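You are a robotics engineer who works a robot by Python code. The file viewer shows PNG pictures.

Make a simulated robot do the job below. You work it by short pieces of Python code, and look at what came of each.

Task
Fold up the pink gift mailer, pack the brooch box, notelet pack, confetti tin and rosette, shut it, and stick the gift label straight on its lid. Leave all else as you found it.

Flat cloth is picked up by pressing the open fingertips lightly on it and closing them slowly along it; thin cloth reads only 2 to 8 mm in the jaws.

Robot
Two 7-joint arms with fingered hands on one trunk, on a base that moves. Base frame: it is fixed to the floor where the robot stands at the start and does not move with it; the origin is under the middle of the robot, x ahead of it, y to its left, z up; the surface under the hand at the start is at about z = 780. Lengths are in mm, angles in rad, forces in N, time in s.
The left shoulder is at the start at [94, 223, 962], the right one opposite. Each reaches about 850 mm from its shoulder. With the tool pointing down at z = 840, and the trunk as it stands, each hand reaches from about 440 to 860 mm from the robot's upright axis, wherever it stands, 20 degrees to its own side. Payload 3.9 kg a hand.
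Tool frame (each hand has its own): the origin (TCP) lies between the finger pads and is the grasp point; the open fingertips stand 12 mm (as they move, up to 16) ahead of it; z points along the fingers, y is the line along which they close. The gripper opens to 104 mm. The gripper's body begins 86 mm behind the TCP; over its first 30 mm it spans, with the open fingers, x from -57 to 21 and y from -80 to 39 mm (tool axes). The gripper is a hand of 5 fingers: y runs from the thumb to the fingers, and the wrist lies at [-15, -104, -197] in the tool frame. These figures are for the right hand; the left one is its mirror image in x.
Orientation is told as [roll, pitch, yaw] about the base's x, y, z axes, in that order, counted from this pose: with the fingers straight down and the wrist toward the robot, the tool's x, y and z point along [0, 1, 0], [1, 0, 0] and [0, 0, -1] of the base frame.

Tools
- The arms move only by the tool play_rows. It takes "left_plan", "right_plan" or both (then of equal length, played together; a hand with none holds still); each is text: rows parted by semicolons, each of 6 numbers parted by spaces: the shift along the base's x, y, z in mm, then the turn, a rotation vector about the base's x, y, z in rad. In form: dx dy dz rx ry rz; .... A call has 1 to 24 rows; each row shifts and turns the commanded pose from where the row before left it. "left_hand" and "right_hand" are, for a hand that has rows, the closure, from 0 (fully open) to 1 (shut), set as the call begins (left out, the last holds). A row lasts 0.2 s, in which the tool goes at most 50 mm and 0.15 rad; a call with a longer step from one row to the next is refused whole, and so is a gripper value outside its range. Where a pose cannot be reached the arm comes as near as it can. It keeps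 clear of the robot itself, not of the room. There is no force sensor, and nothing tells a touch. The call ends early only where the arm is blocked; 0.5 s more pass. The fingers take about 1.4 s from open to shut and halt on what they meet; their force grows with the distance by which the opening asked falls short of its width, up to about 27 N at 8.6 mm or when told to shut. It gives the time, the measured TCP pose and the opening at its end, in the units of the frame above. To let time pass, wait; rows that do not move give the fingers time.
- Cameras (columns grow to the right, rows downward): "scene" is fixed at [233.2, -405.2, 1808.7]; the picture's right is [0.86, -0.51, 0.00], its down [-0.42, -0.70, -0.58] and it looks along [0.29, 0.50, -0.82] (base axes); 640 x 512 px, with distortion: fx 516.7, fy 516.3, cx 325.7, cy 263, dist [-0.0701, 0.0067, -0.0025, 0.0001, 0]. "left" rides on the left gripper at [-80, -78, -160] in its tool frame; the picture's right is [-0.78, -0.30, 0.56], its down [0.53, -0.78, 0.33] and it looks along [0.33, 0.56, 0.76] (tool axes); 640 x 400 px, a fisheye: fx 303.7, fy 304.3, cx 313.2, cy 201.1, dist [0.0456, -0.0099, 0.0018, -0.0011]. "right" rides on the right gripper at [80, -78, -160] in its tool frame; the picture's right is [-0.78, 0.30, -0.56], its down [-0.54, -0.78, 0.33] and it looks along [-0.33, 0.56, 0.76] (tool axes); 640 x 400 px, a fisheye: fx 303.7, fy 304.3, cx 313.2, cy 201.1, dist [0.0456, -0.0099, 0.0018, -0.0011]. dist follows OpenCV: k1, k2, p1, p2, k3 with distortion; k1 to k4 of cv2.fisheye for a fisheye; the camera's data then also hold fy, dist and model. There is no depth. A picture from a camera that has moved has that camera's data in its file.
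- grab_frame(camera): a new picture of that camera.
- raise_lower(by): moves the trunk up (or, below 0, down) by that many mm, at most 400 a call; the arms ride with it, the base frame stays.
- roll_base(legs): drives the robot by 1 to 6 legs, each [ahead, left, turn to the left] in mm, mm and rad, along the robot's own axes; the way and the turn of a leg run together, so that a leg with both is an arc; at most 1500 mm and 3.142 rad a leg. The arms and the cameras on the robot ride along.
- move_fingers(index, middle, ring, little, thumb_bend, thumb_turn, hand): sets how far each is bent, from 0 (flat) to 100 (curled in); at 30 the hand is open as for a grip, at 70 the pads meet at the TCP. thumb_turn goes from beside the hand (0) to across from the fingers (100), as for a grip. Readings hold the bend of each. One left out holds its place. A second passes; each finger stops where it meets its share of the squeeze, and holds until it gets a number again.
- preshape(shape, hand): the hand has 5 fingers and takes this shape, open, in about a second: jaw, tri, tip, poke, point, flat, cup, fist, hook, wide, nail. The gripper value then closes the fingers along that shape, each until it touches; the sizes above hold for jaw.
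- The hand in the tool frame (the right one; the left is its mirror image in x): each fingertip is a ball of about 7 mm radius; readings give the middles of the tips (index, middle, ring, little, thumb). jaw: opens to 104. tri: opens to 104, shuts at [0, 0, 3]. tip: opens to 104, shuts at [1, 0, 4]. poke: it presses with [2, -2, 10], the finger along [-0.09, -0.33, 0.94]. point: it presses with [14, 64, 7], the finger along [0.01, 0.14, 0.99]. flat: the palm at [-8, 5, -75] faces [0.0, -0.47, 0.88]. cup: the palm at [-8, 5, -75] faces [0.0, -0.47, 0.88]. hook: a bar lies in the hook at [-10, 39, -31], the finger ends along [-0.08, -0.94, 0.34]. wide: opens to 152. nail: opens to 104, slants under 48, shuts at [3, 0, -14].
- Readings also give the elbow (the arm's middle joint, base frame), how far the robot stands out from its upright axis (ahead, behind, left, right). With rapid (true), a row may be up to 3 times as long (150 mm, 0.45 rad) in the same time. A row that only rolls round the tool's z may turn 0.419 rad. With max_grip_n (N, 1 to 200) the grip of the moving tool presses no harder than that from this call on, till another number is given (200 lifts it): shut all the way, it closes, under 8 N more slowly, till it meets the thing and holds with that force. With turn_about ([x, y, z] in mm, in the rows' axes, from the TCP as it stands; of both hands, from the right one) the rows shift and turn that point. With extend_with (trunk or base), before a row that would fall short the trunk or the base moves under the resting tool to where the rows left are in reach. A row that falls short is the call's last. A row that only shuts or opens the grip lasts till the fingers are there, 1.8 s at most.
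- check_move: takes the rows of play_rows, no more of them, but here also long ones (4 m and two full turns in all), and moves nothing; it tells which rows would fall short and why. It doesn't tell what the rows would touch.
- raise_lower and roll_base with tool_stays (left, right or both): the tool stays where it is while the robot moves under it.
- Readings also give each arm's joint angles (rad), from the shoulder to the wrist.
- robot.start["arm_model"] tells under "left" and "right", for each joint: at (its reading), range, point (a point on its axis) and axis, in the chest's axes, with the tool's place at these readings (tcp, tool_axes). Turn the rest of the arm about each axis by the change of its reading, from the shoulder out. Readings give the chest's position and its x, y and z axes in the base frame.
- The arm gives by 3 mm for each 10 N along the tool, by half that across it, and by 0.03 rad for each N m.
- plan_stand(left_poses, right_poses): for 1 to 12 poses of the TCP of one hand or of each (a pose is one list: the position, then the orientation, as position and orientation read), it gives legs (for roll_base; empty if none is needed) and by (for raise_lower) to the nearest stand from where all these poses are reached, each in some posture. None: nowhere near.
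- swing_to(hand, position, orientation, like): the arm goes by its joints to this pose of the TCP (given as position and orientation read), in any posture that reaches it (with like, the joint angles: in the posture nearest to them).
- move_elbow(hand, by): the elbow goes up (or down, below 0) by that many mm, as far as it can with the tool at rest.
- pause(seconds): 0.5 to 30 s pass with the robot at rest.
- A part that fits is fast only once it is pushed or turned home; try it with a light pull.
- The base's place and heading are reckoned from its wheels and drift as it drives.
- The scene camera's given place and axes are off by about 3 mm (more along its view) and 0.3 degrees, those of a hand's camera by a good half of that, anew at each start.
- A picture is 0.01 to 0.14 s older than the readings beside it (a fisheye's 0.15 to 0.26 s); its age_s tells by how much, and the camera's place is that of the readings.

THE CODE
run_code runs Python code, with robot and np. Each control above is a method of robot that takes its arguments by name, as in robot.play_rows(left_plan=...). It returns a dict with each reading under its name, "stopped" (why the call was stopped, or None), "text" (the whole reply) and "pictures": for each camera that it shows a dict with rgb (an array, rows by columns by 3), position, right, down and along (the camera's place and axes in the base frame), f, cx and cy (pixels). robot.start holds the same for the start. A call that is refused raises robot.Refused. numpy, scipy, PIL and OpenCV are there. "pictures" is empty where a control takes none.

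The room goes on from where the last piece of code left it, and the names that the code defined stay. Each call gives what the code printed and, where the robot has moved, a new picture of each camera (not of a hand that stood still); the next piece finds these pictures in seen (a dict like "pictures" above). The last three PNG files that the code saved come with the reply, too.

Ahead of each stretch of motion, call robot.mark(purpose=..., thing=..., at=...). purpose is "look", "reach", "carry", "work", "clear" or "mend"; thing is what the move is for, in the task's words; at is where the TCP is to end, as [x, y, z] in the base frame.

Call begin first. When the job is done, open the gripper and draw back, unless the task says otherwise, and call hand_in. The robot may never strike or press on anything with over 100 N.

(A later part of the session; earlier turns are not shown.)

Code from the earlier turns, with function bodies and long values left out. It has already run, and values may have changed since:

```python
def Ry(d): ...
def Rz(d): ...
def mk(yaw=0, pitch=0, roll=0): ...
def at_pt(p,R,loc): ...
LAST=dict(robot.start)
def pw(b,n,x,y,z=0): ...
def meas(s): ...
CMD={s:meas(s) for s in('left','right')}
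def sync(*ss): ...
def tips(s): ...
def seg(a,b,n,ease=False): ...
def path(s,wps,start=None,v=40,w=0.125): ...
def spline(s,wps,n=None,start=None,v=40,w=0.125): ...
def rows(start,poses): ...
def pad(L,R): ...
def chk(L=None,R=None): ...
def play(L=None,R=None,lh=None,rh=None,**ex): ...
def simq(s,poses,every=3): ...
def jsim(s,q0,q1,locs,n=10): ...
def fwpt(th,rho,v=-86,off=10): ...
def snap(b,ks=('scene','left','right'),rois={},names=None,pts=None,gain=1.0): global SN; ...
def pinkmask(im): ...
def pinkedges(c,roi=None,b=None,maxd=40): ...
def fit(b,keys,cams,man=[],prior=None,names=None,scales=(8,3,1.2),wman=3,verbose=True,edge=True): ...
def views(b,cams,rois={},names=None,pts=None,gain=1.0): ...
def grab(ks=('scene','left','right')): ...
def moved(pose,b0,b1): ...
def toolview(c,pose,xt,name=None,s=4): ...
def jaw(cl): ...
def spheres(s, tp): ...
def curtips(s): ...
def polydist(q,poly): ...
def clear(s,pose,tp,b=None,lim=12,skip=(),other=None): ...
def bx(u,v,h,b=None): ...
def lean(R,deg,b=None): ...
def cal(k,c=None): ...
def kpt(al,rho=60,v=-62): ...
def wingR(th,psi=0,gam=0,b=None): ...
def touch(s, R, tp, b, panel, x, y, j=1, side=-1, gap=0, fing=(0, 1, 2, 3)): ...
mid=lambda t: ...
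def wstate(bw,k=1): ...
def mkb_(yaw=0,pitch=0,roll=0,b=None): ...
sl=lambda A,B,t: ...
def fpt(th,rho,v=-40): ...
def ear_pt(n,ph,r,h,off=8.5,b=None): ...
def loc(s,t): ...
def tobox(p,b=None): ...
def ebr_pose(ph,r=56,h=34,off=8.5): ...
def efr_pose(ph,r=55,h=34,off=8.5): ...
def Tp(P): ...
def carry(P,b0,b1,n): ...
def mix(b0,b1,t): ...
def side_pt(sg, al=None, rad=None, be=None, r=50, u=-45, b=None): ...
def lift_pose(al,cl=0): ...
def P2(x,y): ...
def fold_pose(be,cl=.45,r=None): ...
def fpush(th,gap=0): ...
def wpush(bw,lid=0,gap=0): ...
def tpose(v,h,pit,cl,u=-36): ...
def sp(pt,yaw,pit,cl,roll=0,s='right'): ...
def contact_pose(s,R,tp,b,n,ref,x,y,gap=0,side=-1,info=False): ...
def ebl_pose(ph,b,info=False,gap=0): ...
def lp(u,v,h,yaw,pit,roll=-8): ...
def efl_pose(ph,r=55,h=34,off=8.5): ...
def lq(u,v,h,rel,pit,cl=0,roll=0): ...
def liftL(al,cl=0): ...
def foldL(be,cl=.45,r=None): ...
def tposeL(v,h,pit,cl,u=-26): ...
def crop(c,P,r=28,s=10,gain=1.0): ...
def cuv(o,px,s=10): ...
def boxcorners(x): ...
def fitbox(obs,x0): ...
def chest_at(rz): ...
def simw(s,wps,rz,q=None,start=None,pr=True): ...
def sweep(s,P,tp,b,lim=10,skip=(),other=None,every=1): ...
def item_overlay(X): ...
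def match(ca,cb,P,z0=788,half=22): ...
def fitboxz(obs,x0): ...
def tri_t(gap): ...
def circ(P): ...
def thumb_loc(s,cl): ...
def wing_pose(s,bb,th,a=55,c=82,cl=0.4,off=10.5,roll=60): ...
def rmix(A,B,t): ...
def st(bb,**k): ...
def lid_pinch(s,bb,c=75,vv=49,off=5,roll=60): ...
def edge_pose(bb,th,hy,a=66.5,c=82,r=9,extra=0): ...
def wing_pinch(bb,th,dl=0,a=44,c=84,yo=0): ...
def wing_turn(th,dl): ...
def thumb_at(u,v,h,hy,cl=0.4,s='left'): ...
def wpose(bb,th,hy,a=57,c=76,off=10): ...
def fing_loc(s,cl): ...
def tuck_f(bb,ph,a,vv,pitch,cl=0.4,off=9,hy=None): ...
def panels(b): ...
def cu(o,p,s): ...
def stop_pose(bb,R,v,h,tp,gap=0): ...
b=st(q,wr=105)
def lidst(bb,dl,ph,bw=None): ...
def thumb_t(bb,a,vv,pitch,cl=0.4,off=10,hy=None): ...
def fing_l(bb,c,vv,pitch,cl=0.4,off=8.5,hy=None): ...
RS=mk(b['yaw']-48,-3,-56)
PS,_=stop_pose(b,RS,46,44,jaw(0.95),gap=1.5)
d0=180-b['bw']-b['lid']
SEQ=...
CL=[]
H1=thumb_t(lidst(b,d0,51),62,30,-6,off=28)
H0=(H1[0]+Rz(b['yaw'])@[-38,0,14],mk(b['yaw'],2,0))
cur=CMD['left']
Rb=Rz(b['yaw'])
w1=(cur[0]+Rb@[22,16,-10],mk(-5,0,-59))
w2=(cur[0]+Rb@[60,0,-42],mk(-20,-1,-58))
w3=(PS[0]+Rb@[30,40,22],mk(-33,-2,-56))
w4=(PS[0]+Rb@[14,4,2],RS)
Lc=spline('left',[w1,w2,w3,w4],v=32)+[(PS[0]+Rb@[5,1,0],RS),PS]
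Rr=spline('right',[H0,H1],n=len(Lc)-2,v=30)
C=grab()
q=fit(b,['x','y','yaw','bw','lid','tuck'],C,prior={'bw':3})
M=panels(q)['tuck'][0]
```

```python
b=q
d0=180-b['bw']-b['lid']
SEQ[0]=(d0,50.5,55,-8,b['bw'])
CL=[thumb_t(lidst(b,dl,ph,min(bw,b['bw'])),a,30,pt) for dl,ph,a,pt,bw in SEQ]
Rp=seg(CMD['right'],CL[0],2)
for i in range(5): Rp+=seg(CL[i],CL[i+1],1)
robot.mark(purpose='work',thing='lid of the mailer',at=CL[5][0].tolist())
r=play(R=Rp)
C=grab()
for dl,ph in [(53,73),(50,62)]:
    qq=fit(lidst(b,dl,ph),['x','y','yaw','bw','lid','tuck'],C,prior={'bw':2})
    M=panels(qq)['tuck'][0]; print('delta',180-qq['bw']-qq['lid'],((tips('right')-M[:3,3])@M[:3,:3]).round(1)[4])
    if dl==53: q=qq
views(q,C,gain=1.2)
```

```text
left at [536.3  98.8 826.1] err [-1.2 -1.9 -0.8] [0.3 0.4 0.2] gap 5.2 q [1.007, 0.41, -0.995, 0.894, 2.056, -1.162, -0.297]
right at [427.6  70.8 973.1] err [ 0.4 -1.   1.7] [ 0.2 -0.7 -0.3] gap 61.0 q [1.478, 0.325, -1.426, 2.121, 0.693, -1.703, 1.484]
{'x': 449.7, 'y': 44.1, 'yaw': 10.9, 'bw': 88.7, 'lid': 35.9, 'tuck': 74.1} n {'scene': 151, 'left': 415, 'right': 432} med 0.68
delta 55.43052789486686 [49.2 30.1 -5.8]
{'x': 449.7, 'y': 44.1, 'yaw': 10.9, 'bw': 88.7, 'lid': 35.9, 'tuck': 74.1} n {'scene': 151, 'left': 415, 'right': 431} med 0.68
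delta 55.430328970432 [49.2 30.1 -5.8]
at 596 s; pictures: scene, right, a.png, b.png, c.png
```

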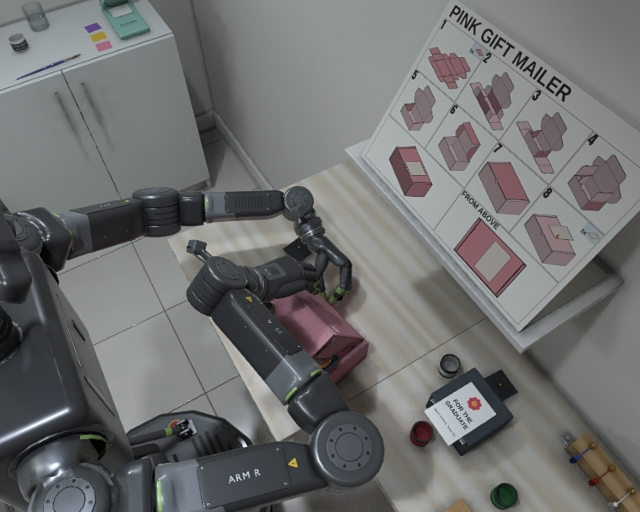

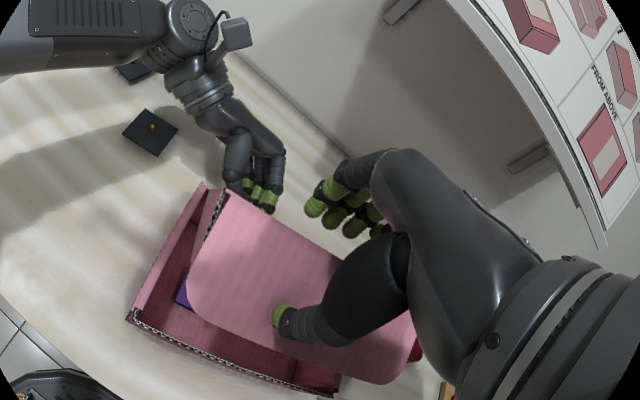

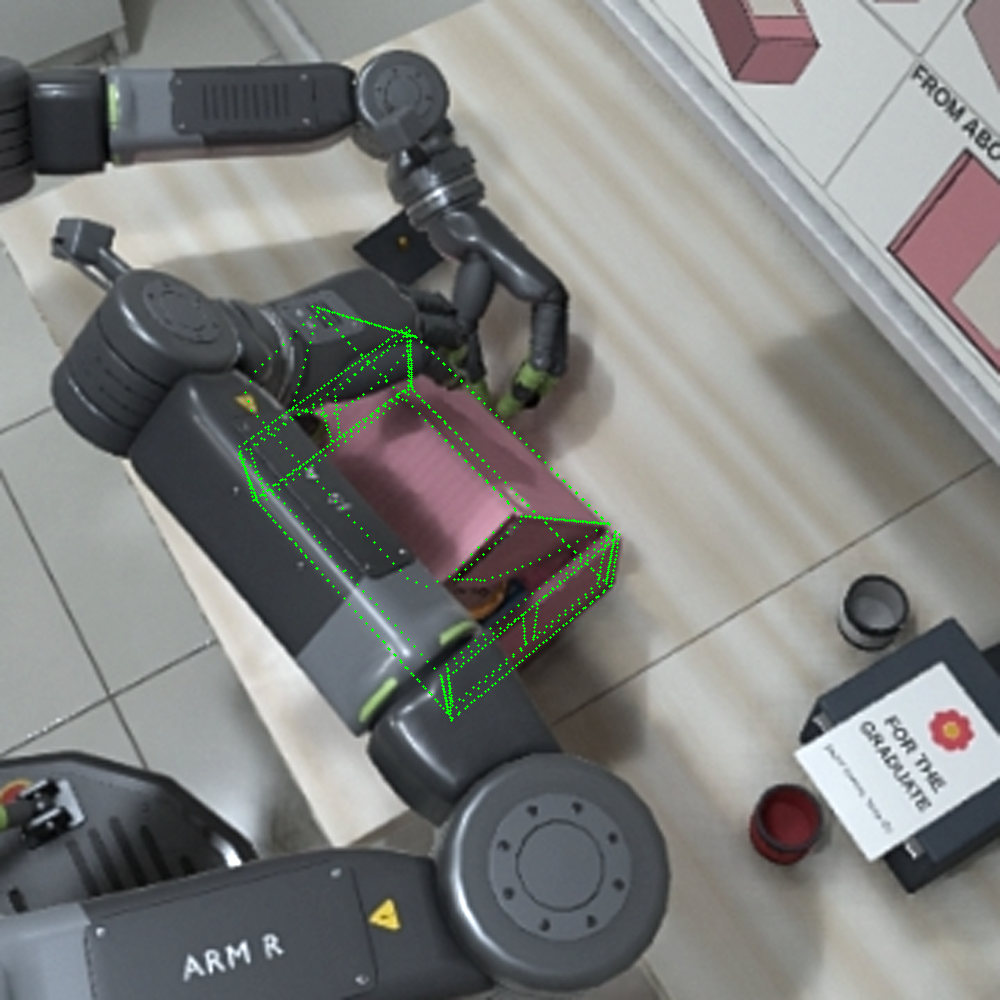

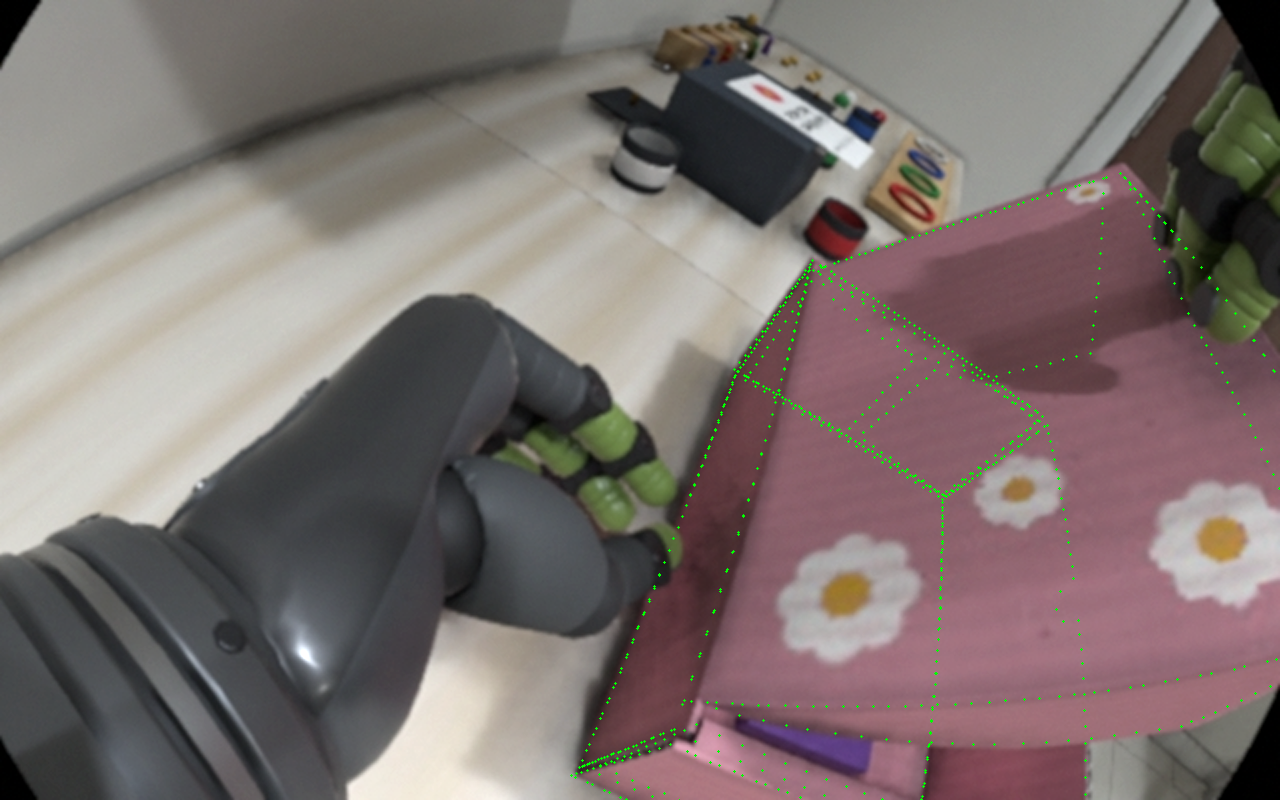

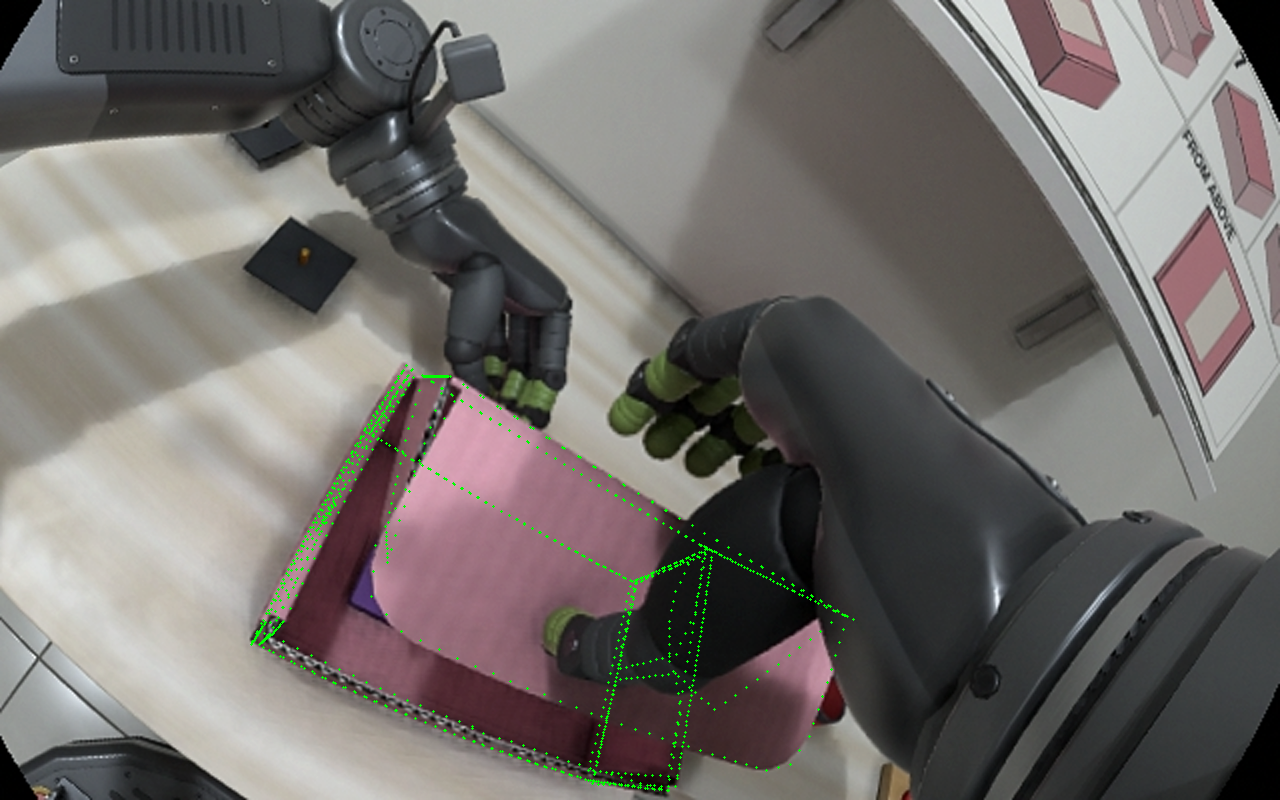

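```python
b=q
S2=[(50,81,48.5,12,88.5),(45,88,47.5,16,88.3),(40.5,94,46.5,19,88),(36.5,99,45.5,21,88)]
CL=[thumb_t(lidst(b,dl,ph,bw),a,30,pt,off=6.5) for dl,ph,a,pt,bw in S2]
print(CMD['right'][0],meas('right')[0],thumb_t(b,49.2,30,8,off=5.8)[0])
for (dl,ph,a,pt,bw),P in zip(S2,CL):
    s_=lidst(b,dl,ph,bw); print(dl,ph,P[0].round(0),'tip',tobox(pw(s_,'tuck',72,0),b).round(1)[[0,2]],clear('right',P,jaw(0.4),s_,lim=10))
robot.mark(purpose='work',thing='lid of the mailer',at=CL[-1][0].tolist())
r=play(R=CL)
C=grab()
for dl,ph,bw in [(36.5,99,88),(38,95,85)]:
    qq=fit(lidst(b,dl,ph,bw),['x','y','yaw','bw','lid','tuck'],C,prior={'bw':2})
    M=panels(qq)['tuck'][0]; print('delta',180-qq['bw']-qq['lid'],((tips('right')-M[:3,3])@M[:3,:3]).round(1)[4],'tip',tobox(pw(qq,'tuck',72,0),qq).round(1))
    if bw==88: q=qq
views(q,C,gain=1.2)
```

```text
[427.178  71.823 971.439] [427.6  70.8 973.1] [428.463  70.579 972.897]
50 81 [421.  69. 958.] tip [-77.8 147.8] tuck:tT -4,t 6
45 88 [418.  68. 945.] tip [-77.5 127.5] lid:mT 10,iT 10; tuck:tT -5,t 6
40.5 94 [416.  68. 933.] tip [-74.7 110.7] lid:mT 9,iT 9; tuck:tT -4,t 5
36.5 99 [416.  68. 922.] tip [-71.2  97.1] lid:mT 8,iT 9; tuck:tT -4,t 5
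left at [534.1  97.8 826. ] err [-3.4 -2.9 -0.9] [0.3 0.5 0.2] gap 5.2 q [1.005, 0.407, -0.995, 0.885, 2.058, -1.164, -0.304]
right at [413.   67.3 923.1] err [-2.6 -0.8  0.7] [ 0.3 -0.4 -0.5] gap 63.1 q [1.363, 0.351, -1.658, 2.241, 0.248, -1.703, 1.637]
{'x': 453.4, 'y': 44.3, 'yaw': 12.0, 'bw': 90.0, 'lid': 53.4, 'tuck': 95.0} n {'scene': 210, 'left': 460, 'right': 572} med 0.64
delta 36.59624506166035 [48.5 30.8 -7. ] tip [-78.2   0.   99.8]
{'x': 453.4, 'y': 44.3, 'yaw': 12.0, 'bw': 90.0, 'lid': 53.4, 'tuck': 95.0} n {'scene': 210, 'left': 460, 'right': 572} med 0.64
delta 36.59632333351564 [48.5 30.8 -7. ] tip [-78.2  -0.   99.8]
at 597 s; pictures: scene, right, a.png, b.png, c.png
```

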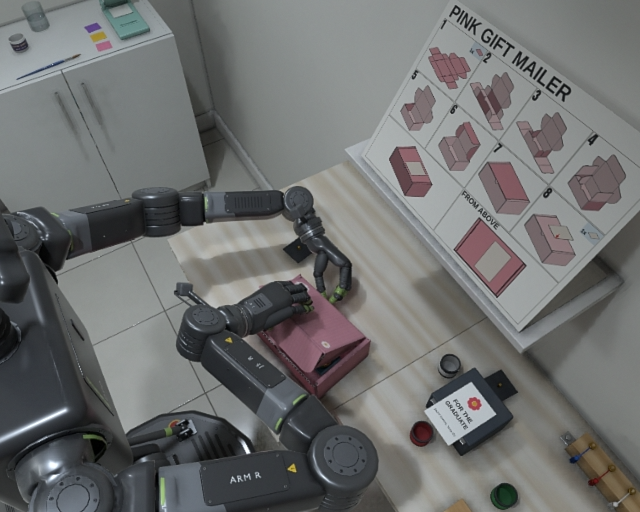

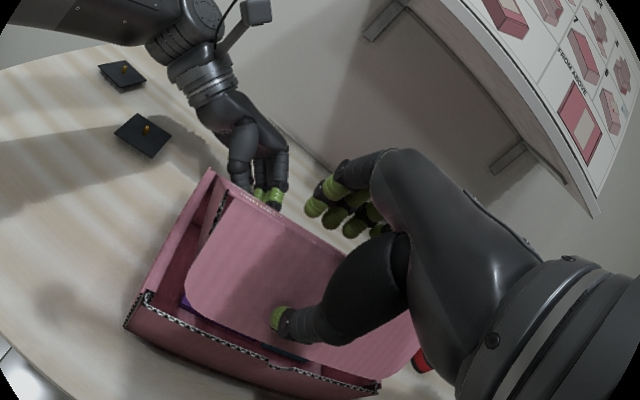

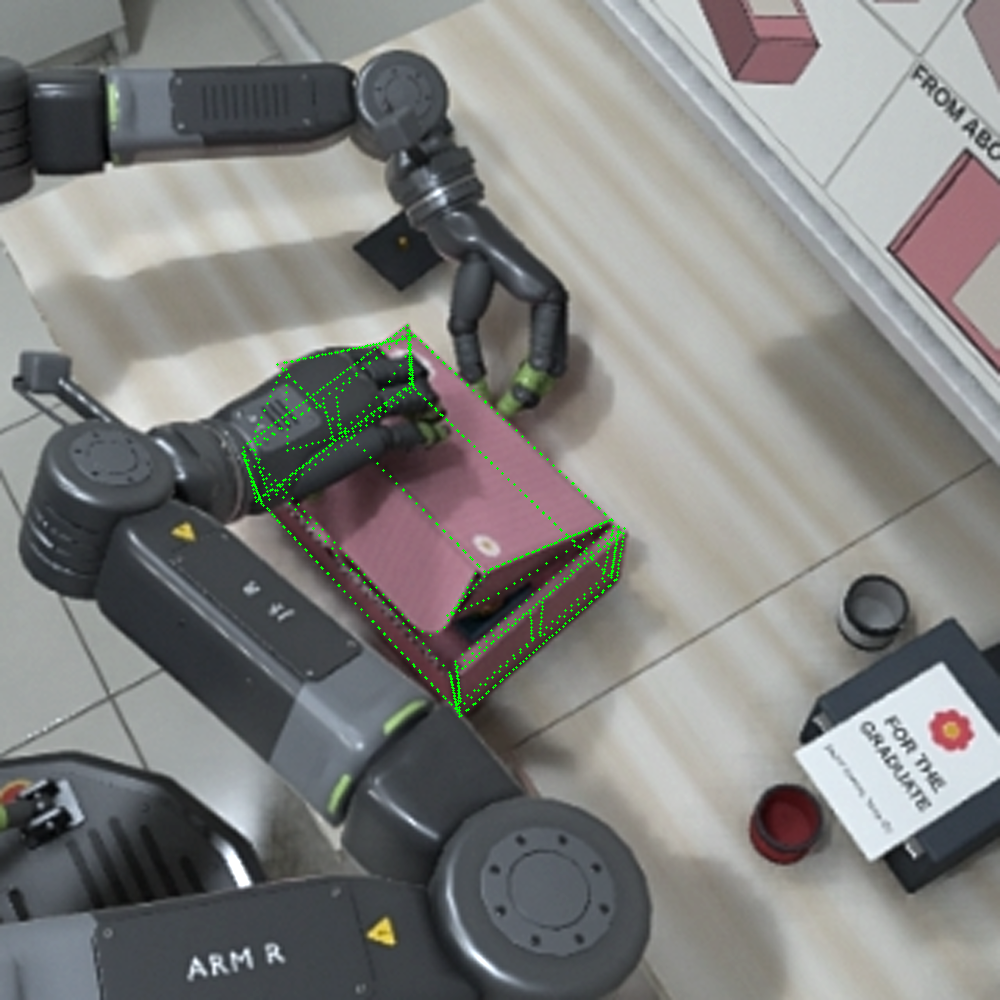

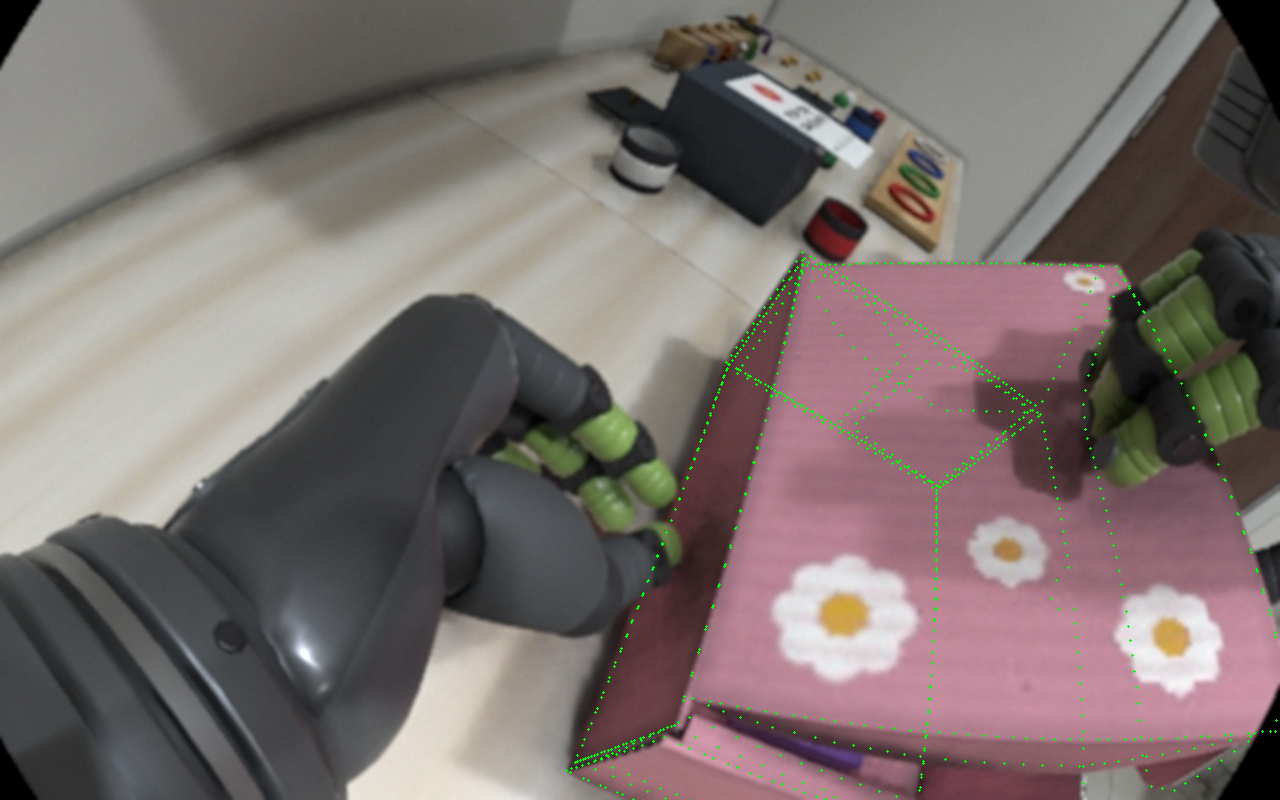

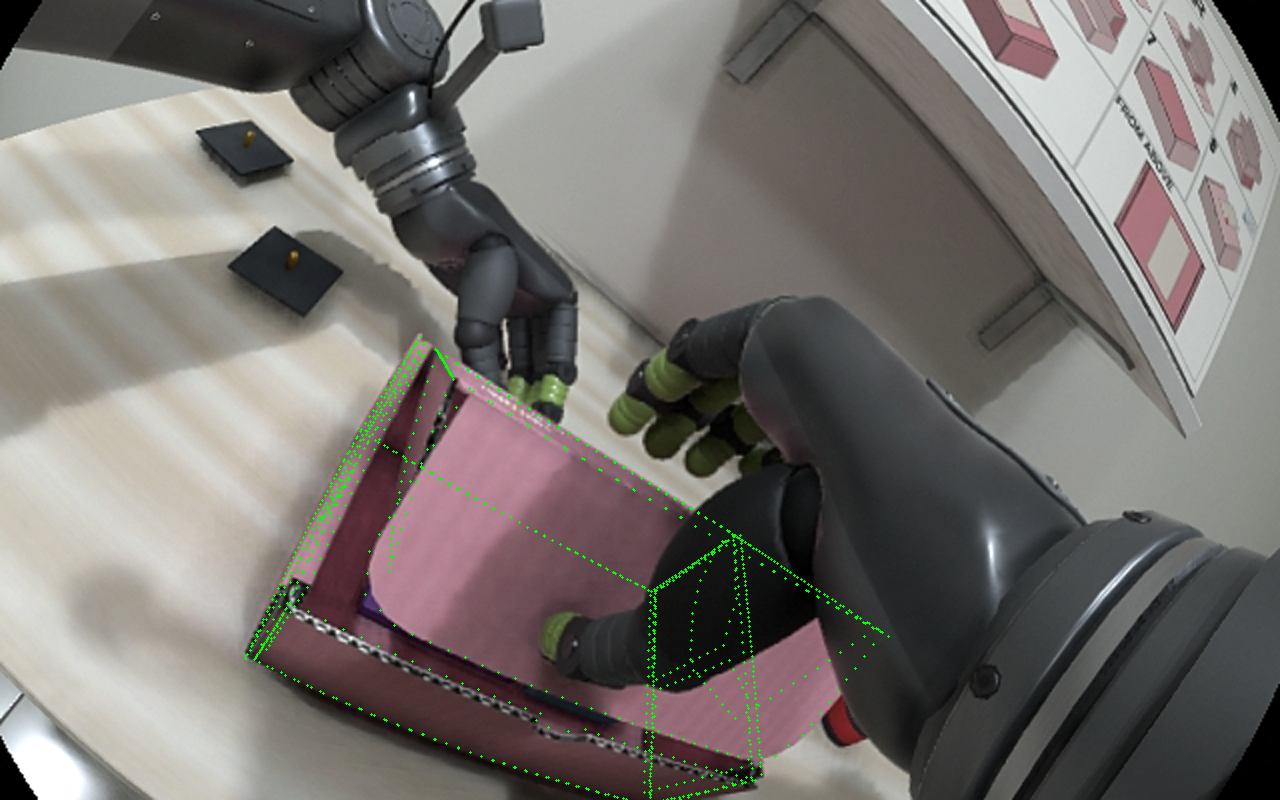

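```python
b=q
M=panels(q)['bw'][0]; print(((tips('left')-M[:3,3])@M[:3,:3]).round(1)[4])
ref=thumb_t(b,48.5,30.8,21,off=7.0,hy=10.9); corr=CMD['right'][0]-ref[0]; print('corr',corr)
S3=[(35.3,101,47.8,21.5,90.3),(33.5,107,47,22,90.5)]
CL=[thumb_t(lidst(b,dl,ph,bw),a,30.8,pt,off=7.0,hy=10.9) for dl,ph,a,pt,bw in S3]
CL=[(p+corr,R) for p,R in CL]
for (dl,ph,a,pt,bw),P in zip(S3,CL):
    s_=lidst(b,dl,ph,bw); print(dl,ph,P[0].round(1),'tip',tobox(pw(s_,'tuck',72,0),b).round(1)[[0,2]],clear('right',P,jaw(0.4),s_,lim=10))
robot.mark(purpose='work',thing='lid of the mailer',at=CL[-1][0].tolist())
r=play(R=CL)
C=grab()
q=fit(lidst(b,33.5,105,90.5),['x','y','yaw','bw','lid','tuck'],C,prior={'bw':2})
M=panels(q)['tuck'][0]; print('delta',180-q['bw']-q['lid'],((tips('right')-M[:3,3])@M[:3,:3]).round(1)[4],'tip',tobox(pw(q,'tuck',72,0),q).round(1))
M=panels(q)['lid'][0]; print(((tips('right')-M[:3,3])@M[:3,:3]).round(1))
views(q,C,{'scene':(230,250,400,420),'right':(100,150,450,400)},gain=1.3)
```

```text
[ 41.4  42.5 -10.5]
corr [3.775 1.842 0.072]
35.3 101 [418.4  68.7 917.1] tip [-72.4  93. ] lid:mT 8,iT 8; tuck:tT -8,t 2
33.5 107 [421.5  69.3 911.4] tip [-66.  86.] lid:mT 8,iT 9; tuck:tT -8,t 1
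left at [534.4  97.9 825.9] err [-3.1 -2.8 -1. ] [0.2 0.4 0.1] gap 6.7 q [1.005, 0.407, -0.995, 0.885, 2.058, -1.164, -0.305]
right at [420.   70.9 912.2] err [-1.5  1.6  0.8] [ 0.2  0.  -0.2] gap 63.5 q [1.342, 0.353, -1.681, 2.215, 0.206, -1.674, 1.641]
{'x': 452.8, 'y': 45.9, 'yaw': 11.9, 'bw': 89.1, 'lid': 56.8, 'tuck': 105.3} n {'scene': 205, 'left': 500, 'right': 629} med 0.79
delta 34.106951080668274 [47.2 32.5 -3.9] tip [-66.    0.   88.1]
[[ 87.3  36.6 -15.8]
 [ 86.5  19.3 -16.6]
 [ 89.7   2.1 -19.6]
 [ 99.  -12.7 -27. ]
 [130.8  32.5  46.5]]
at 598 s; pictures: scene, right, a.png, b.png, c.png
```

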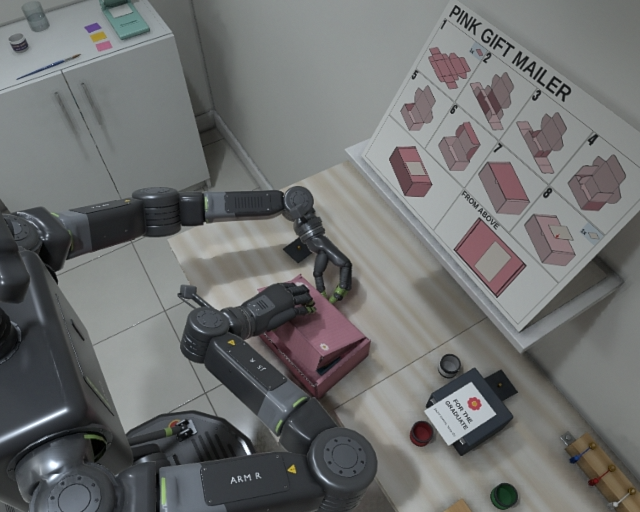

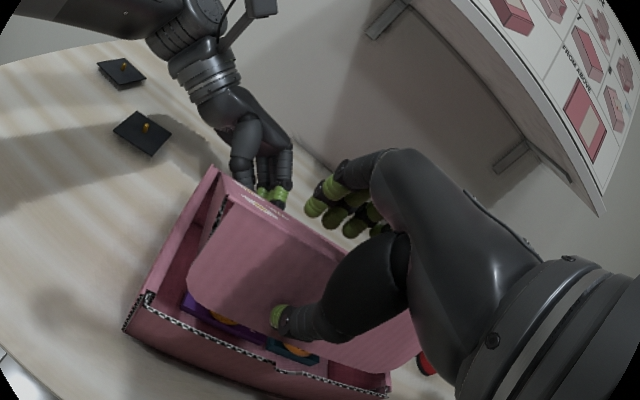

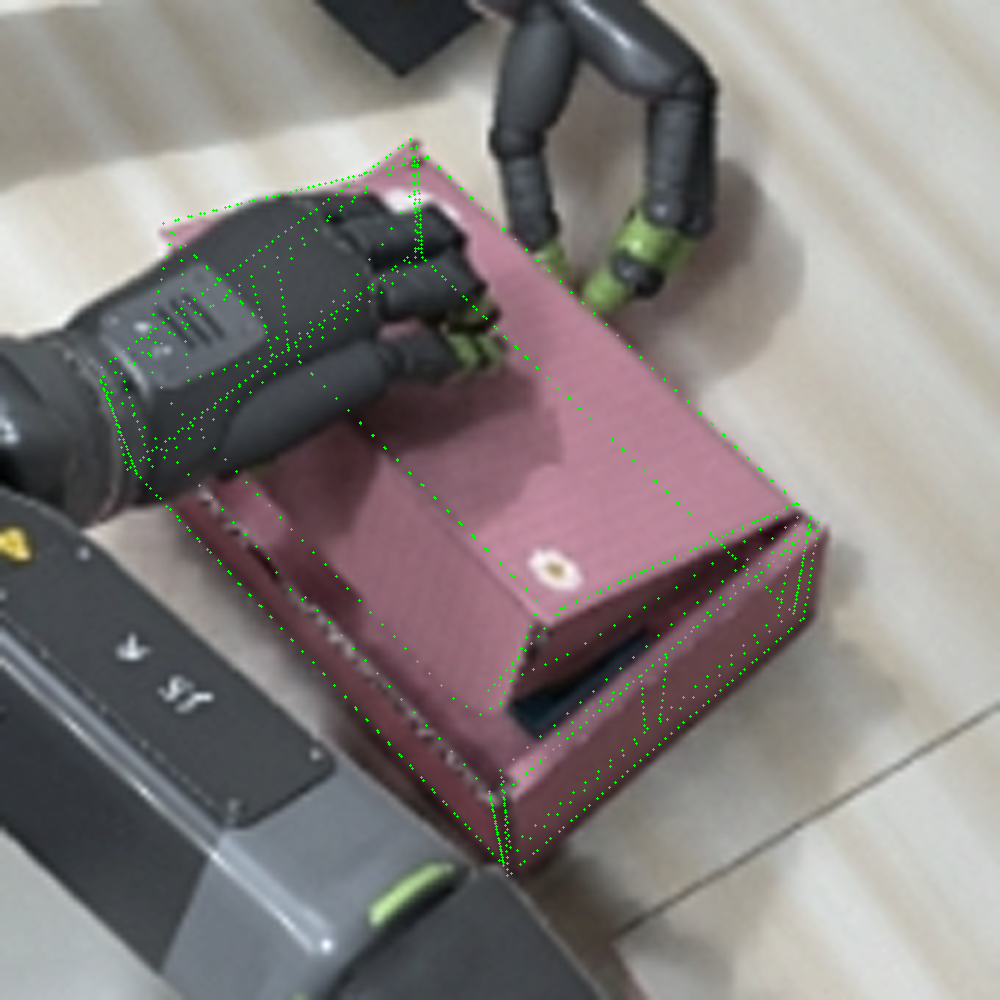

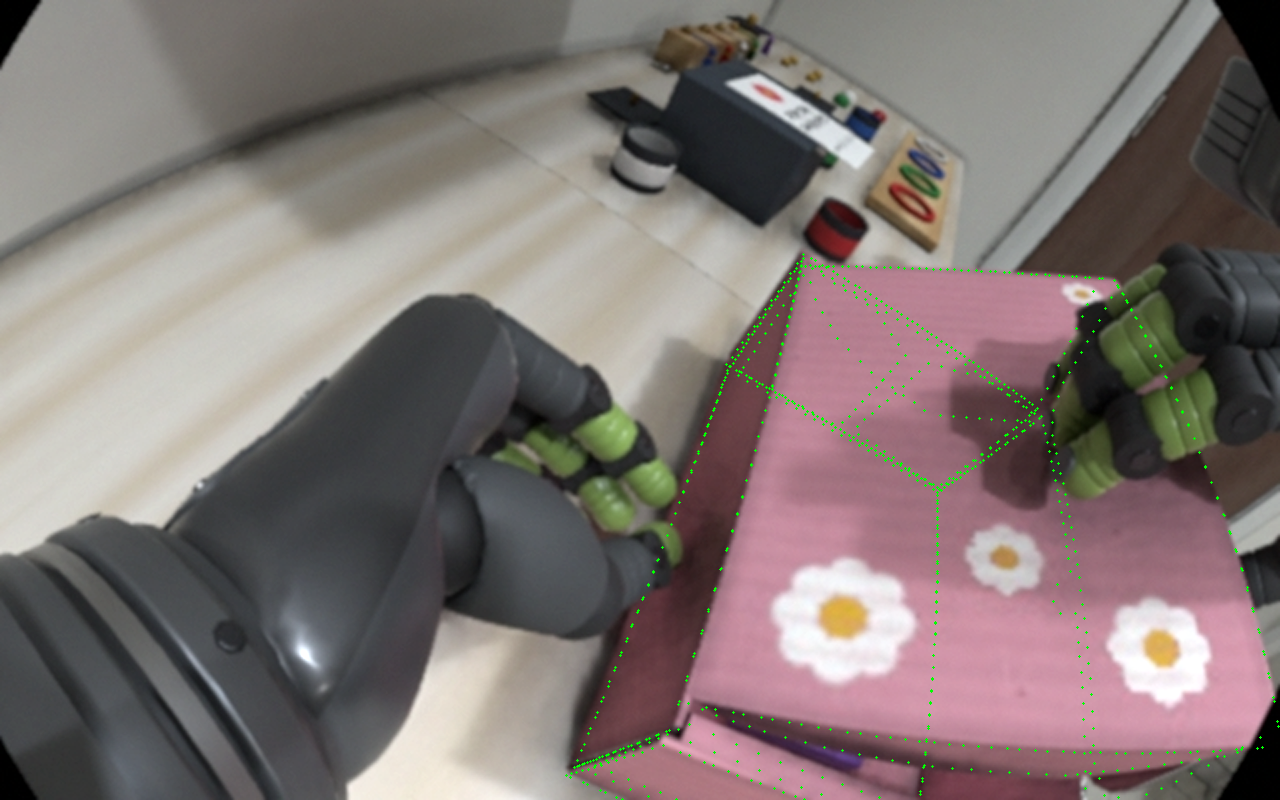

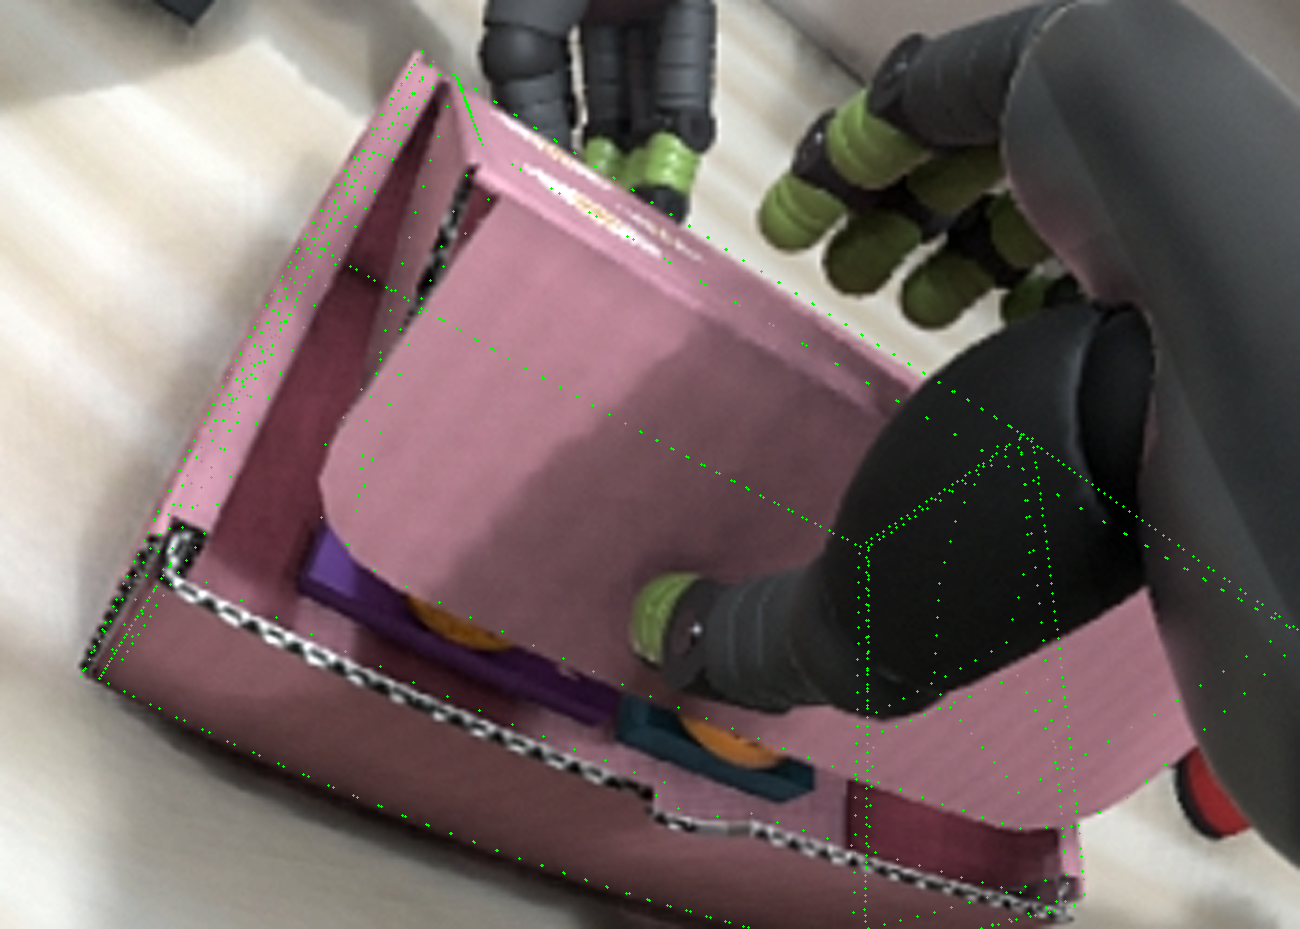

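```python
b=q
ref=thumb_t(b,47.2,32.5,22,off=3.9,hy=10.9); corr=CMD['right'][0]-ref[0]; print('corr',corr)
S4=[(30.7,105,47,22),(27.3,104,46.5,22),(24.3,102,46,22)]
CL=[thumb_t(lidst(b,dl,ph),a,32.5,pt,off=3.9,hy=10.9) for dl,ph,a,pt in S4]
CL=[(p+corr,R) for p,R in CL]
M=panels(lidst(b,24.3,102))['lid'][0]; f=(CL[-1][0]-corr+CL[-1][1]@fing_loc('right',0.4)-M[:3,3])@M[:3,:3]; print('fingers',f)
c0=f[0]
S5=[(21,17,c0-1),(17,11,c0-2),(13,6,c0-3),(9,3,c0-4),(5.5,1,c0-4.7),(2,0,c0-5.3)]
FL_=[fing_l(lidst(b,dl,90),c,f[1],pt,off=8.5,hy=10.9+(i+1)/6) for i,(dl,pt,c) in enumerate(S5)]
FL_=[(p+corr*[1,1,0],R) for p,R in FL_]
for (dl,pt,c),P in zip(S5,FL_): print(dl,P[0].round(1),clear('right',P,jaw(0.4),lidst(b,dl,93),lim=10))
print([p[0].round(1) for p in CL])
chk(R=CL+FL_)
```

```text
corr [ 0.859 -2.304 -0.798]
fingers [79.387 28.726 -9.231]
21 [412.9  67.4 888.9] fw:tT 7; lid:mT -2,iT -1,rT 2,i 5; tuck:tT -9,t 0
17 [411.   66.9 887.6] fw:tT 8; lid:mT -2,iT -1,rT 2,i 5; tuck:tT -3,t 4
13 [409.9  66.6 885.6] fw:tT 9; lid:mT -2,iT -1,rT 2,m 5; tuck:tT 0,t 5
9 [409.3  66.4 882.4] fw:tT 8; lid:mT -2,iT -1,rT 2,tT 4; tuck:tT 1,t 6
5.5 [409.   66.2 879.1] fw:tT 6; lid:mT -2,iT -1,rT 2,tT 2; tuck:tT 1,t 9
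2 [408.9  66.  875.3] fw:tT 3; lid:mT -2,iT -1,rT 2,tT 3; tuck:tT 3
[array([419.5,  68.9, 903.6]), array([417.5,  68.5, 896.2]), array([415.2,  68. , 889.9])]
every row is in reach
right fingertips at the last pose, as now bent (base frame): [[445.0, 80.0, 871.0], [449.0, 63.0, 871.0], [453.0, 47.0, 875.0], [458.0, 32.0, 887.0], [371.0, 58.0, 872.0]]
at 598 s; pictures: scene
```

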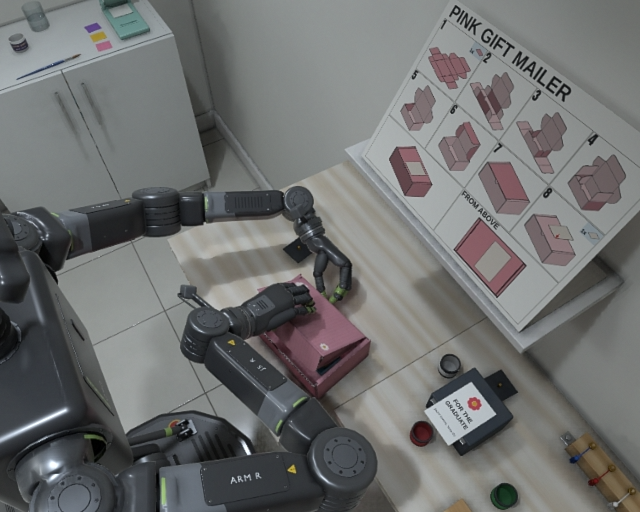

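```python
S5=[(21.5,16,c0),(17.5,9,c0+1),(13.5,3,c0+2),(9.5,-1,c0+3),(5.5,-3.5,c0+3.5),(2,-5,c0+4)]
FL_=[fing_l(lidst(b,dl,90),c,f[1],pt,off=8.5,hy=10.9+(i+1)/6) for i,(dl,pt,c) in enumerate(S5)]
FL_=[(p+corr*[1,1,0],R) for p,R in FL_]
for (dl,pt,c),P in zip(S5,FL_): print(dl,P[0].round(1),clear('right',P,jaw(0.4),lidst(b,dl,93),lim=10))
robot.mark(purpose='work',thing='lid of the mailer',at=FL_[-1][0].tolist())
r=play(R=CL+FL_)
tC=LAST['clock']
C=grab()
q=fit(lidst(b,3,88,88),['x','y','yaw','bw','lid'],C,prior={'bw':2})
M=panels(q)['lid'][0]; print('delta',180-q['bw']-q['lid']); print(((tips('right')-M[:3,3])@M[:3,:3]).round(1), LAST['right_fingertips'])
views(None,C,{'scene':(230,250,400,420),'right':(100,150,450,400)},gain=1.3)
```

```text
21.5 [412.2  67.3 890.5] fw:tT 8; lid:mT -2,iT -1,rT 2,i 5; tuck:tT -7,t 1
17.5 [408.4  66.4 890.4] lid:mT -2,iT -1,rT 2,i 5; tuck:tT 1,t 7
13.5 [405.4  65.6 889.5] lid:mT -2,iT -1,rT 2,m 5; tuck:tT 6
9.5 [402.9  65.  886.8] lid:mT -2,iT -1,rT 2,m 4; tuck:tT 8
5.5 [401.4  64.6 882.9] lid:mT -2,iT -1,rT 2,m 4
2 [400.2  64.2 878.9] lid:mT -2,iT -1,rT 2,m 3
left at [534.   97.9 825.6] err [-3.5 -2.8 -1.3] [0.2 0.5 0.1] gap 5.6 q [1.004, 0.408, -0.995, 0.888, 2.058, -1.164, -0.304]
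right at [399.3  63.8 880. ] err [-0.9 -0.4  1.1] [ 0.  -0.7 -0.5] gap 61.5 q [1.346, 0.349, -1.525, 2.047, 0.744, -1.588, 1.457]
{'x': 449.2, 'y': 45.2, 'yaw': 13.3, 'bw': 89.7, 'lid': 83.1} n {'scene': 108, 'left': 493, 'right': 279} med 0.55
delta 7.194806154493833
[[ 80.   34.5  -2.7]
 [ 80.8  18.1  -3.1]
 [ 78.9  -0.   -6.7]
 [ 78.7 -15.  -18.5]
 [156.   31.3  -0.2]] [[6.2, 37.4, 4.0], [-10.2, 37.2, 3.5], [-28.3, 39.9, 0.0], [-43.2, 41.2, -11.7], [0.4, -38.5, 2.7]]
at 600 s; pictures: scene, right, a.png, b.png, c.png
```

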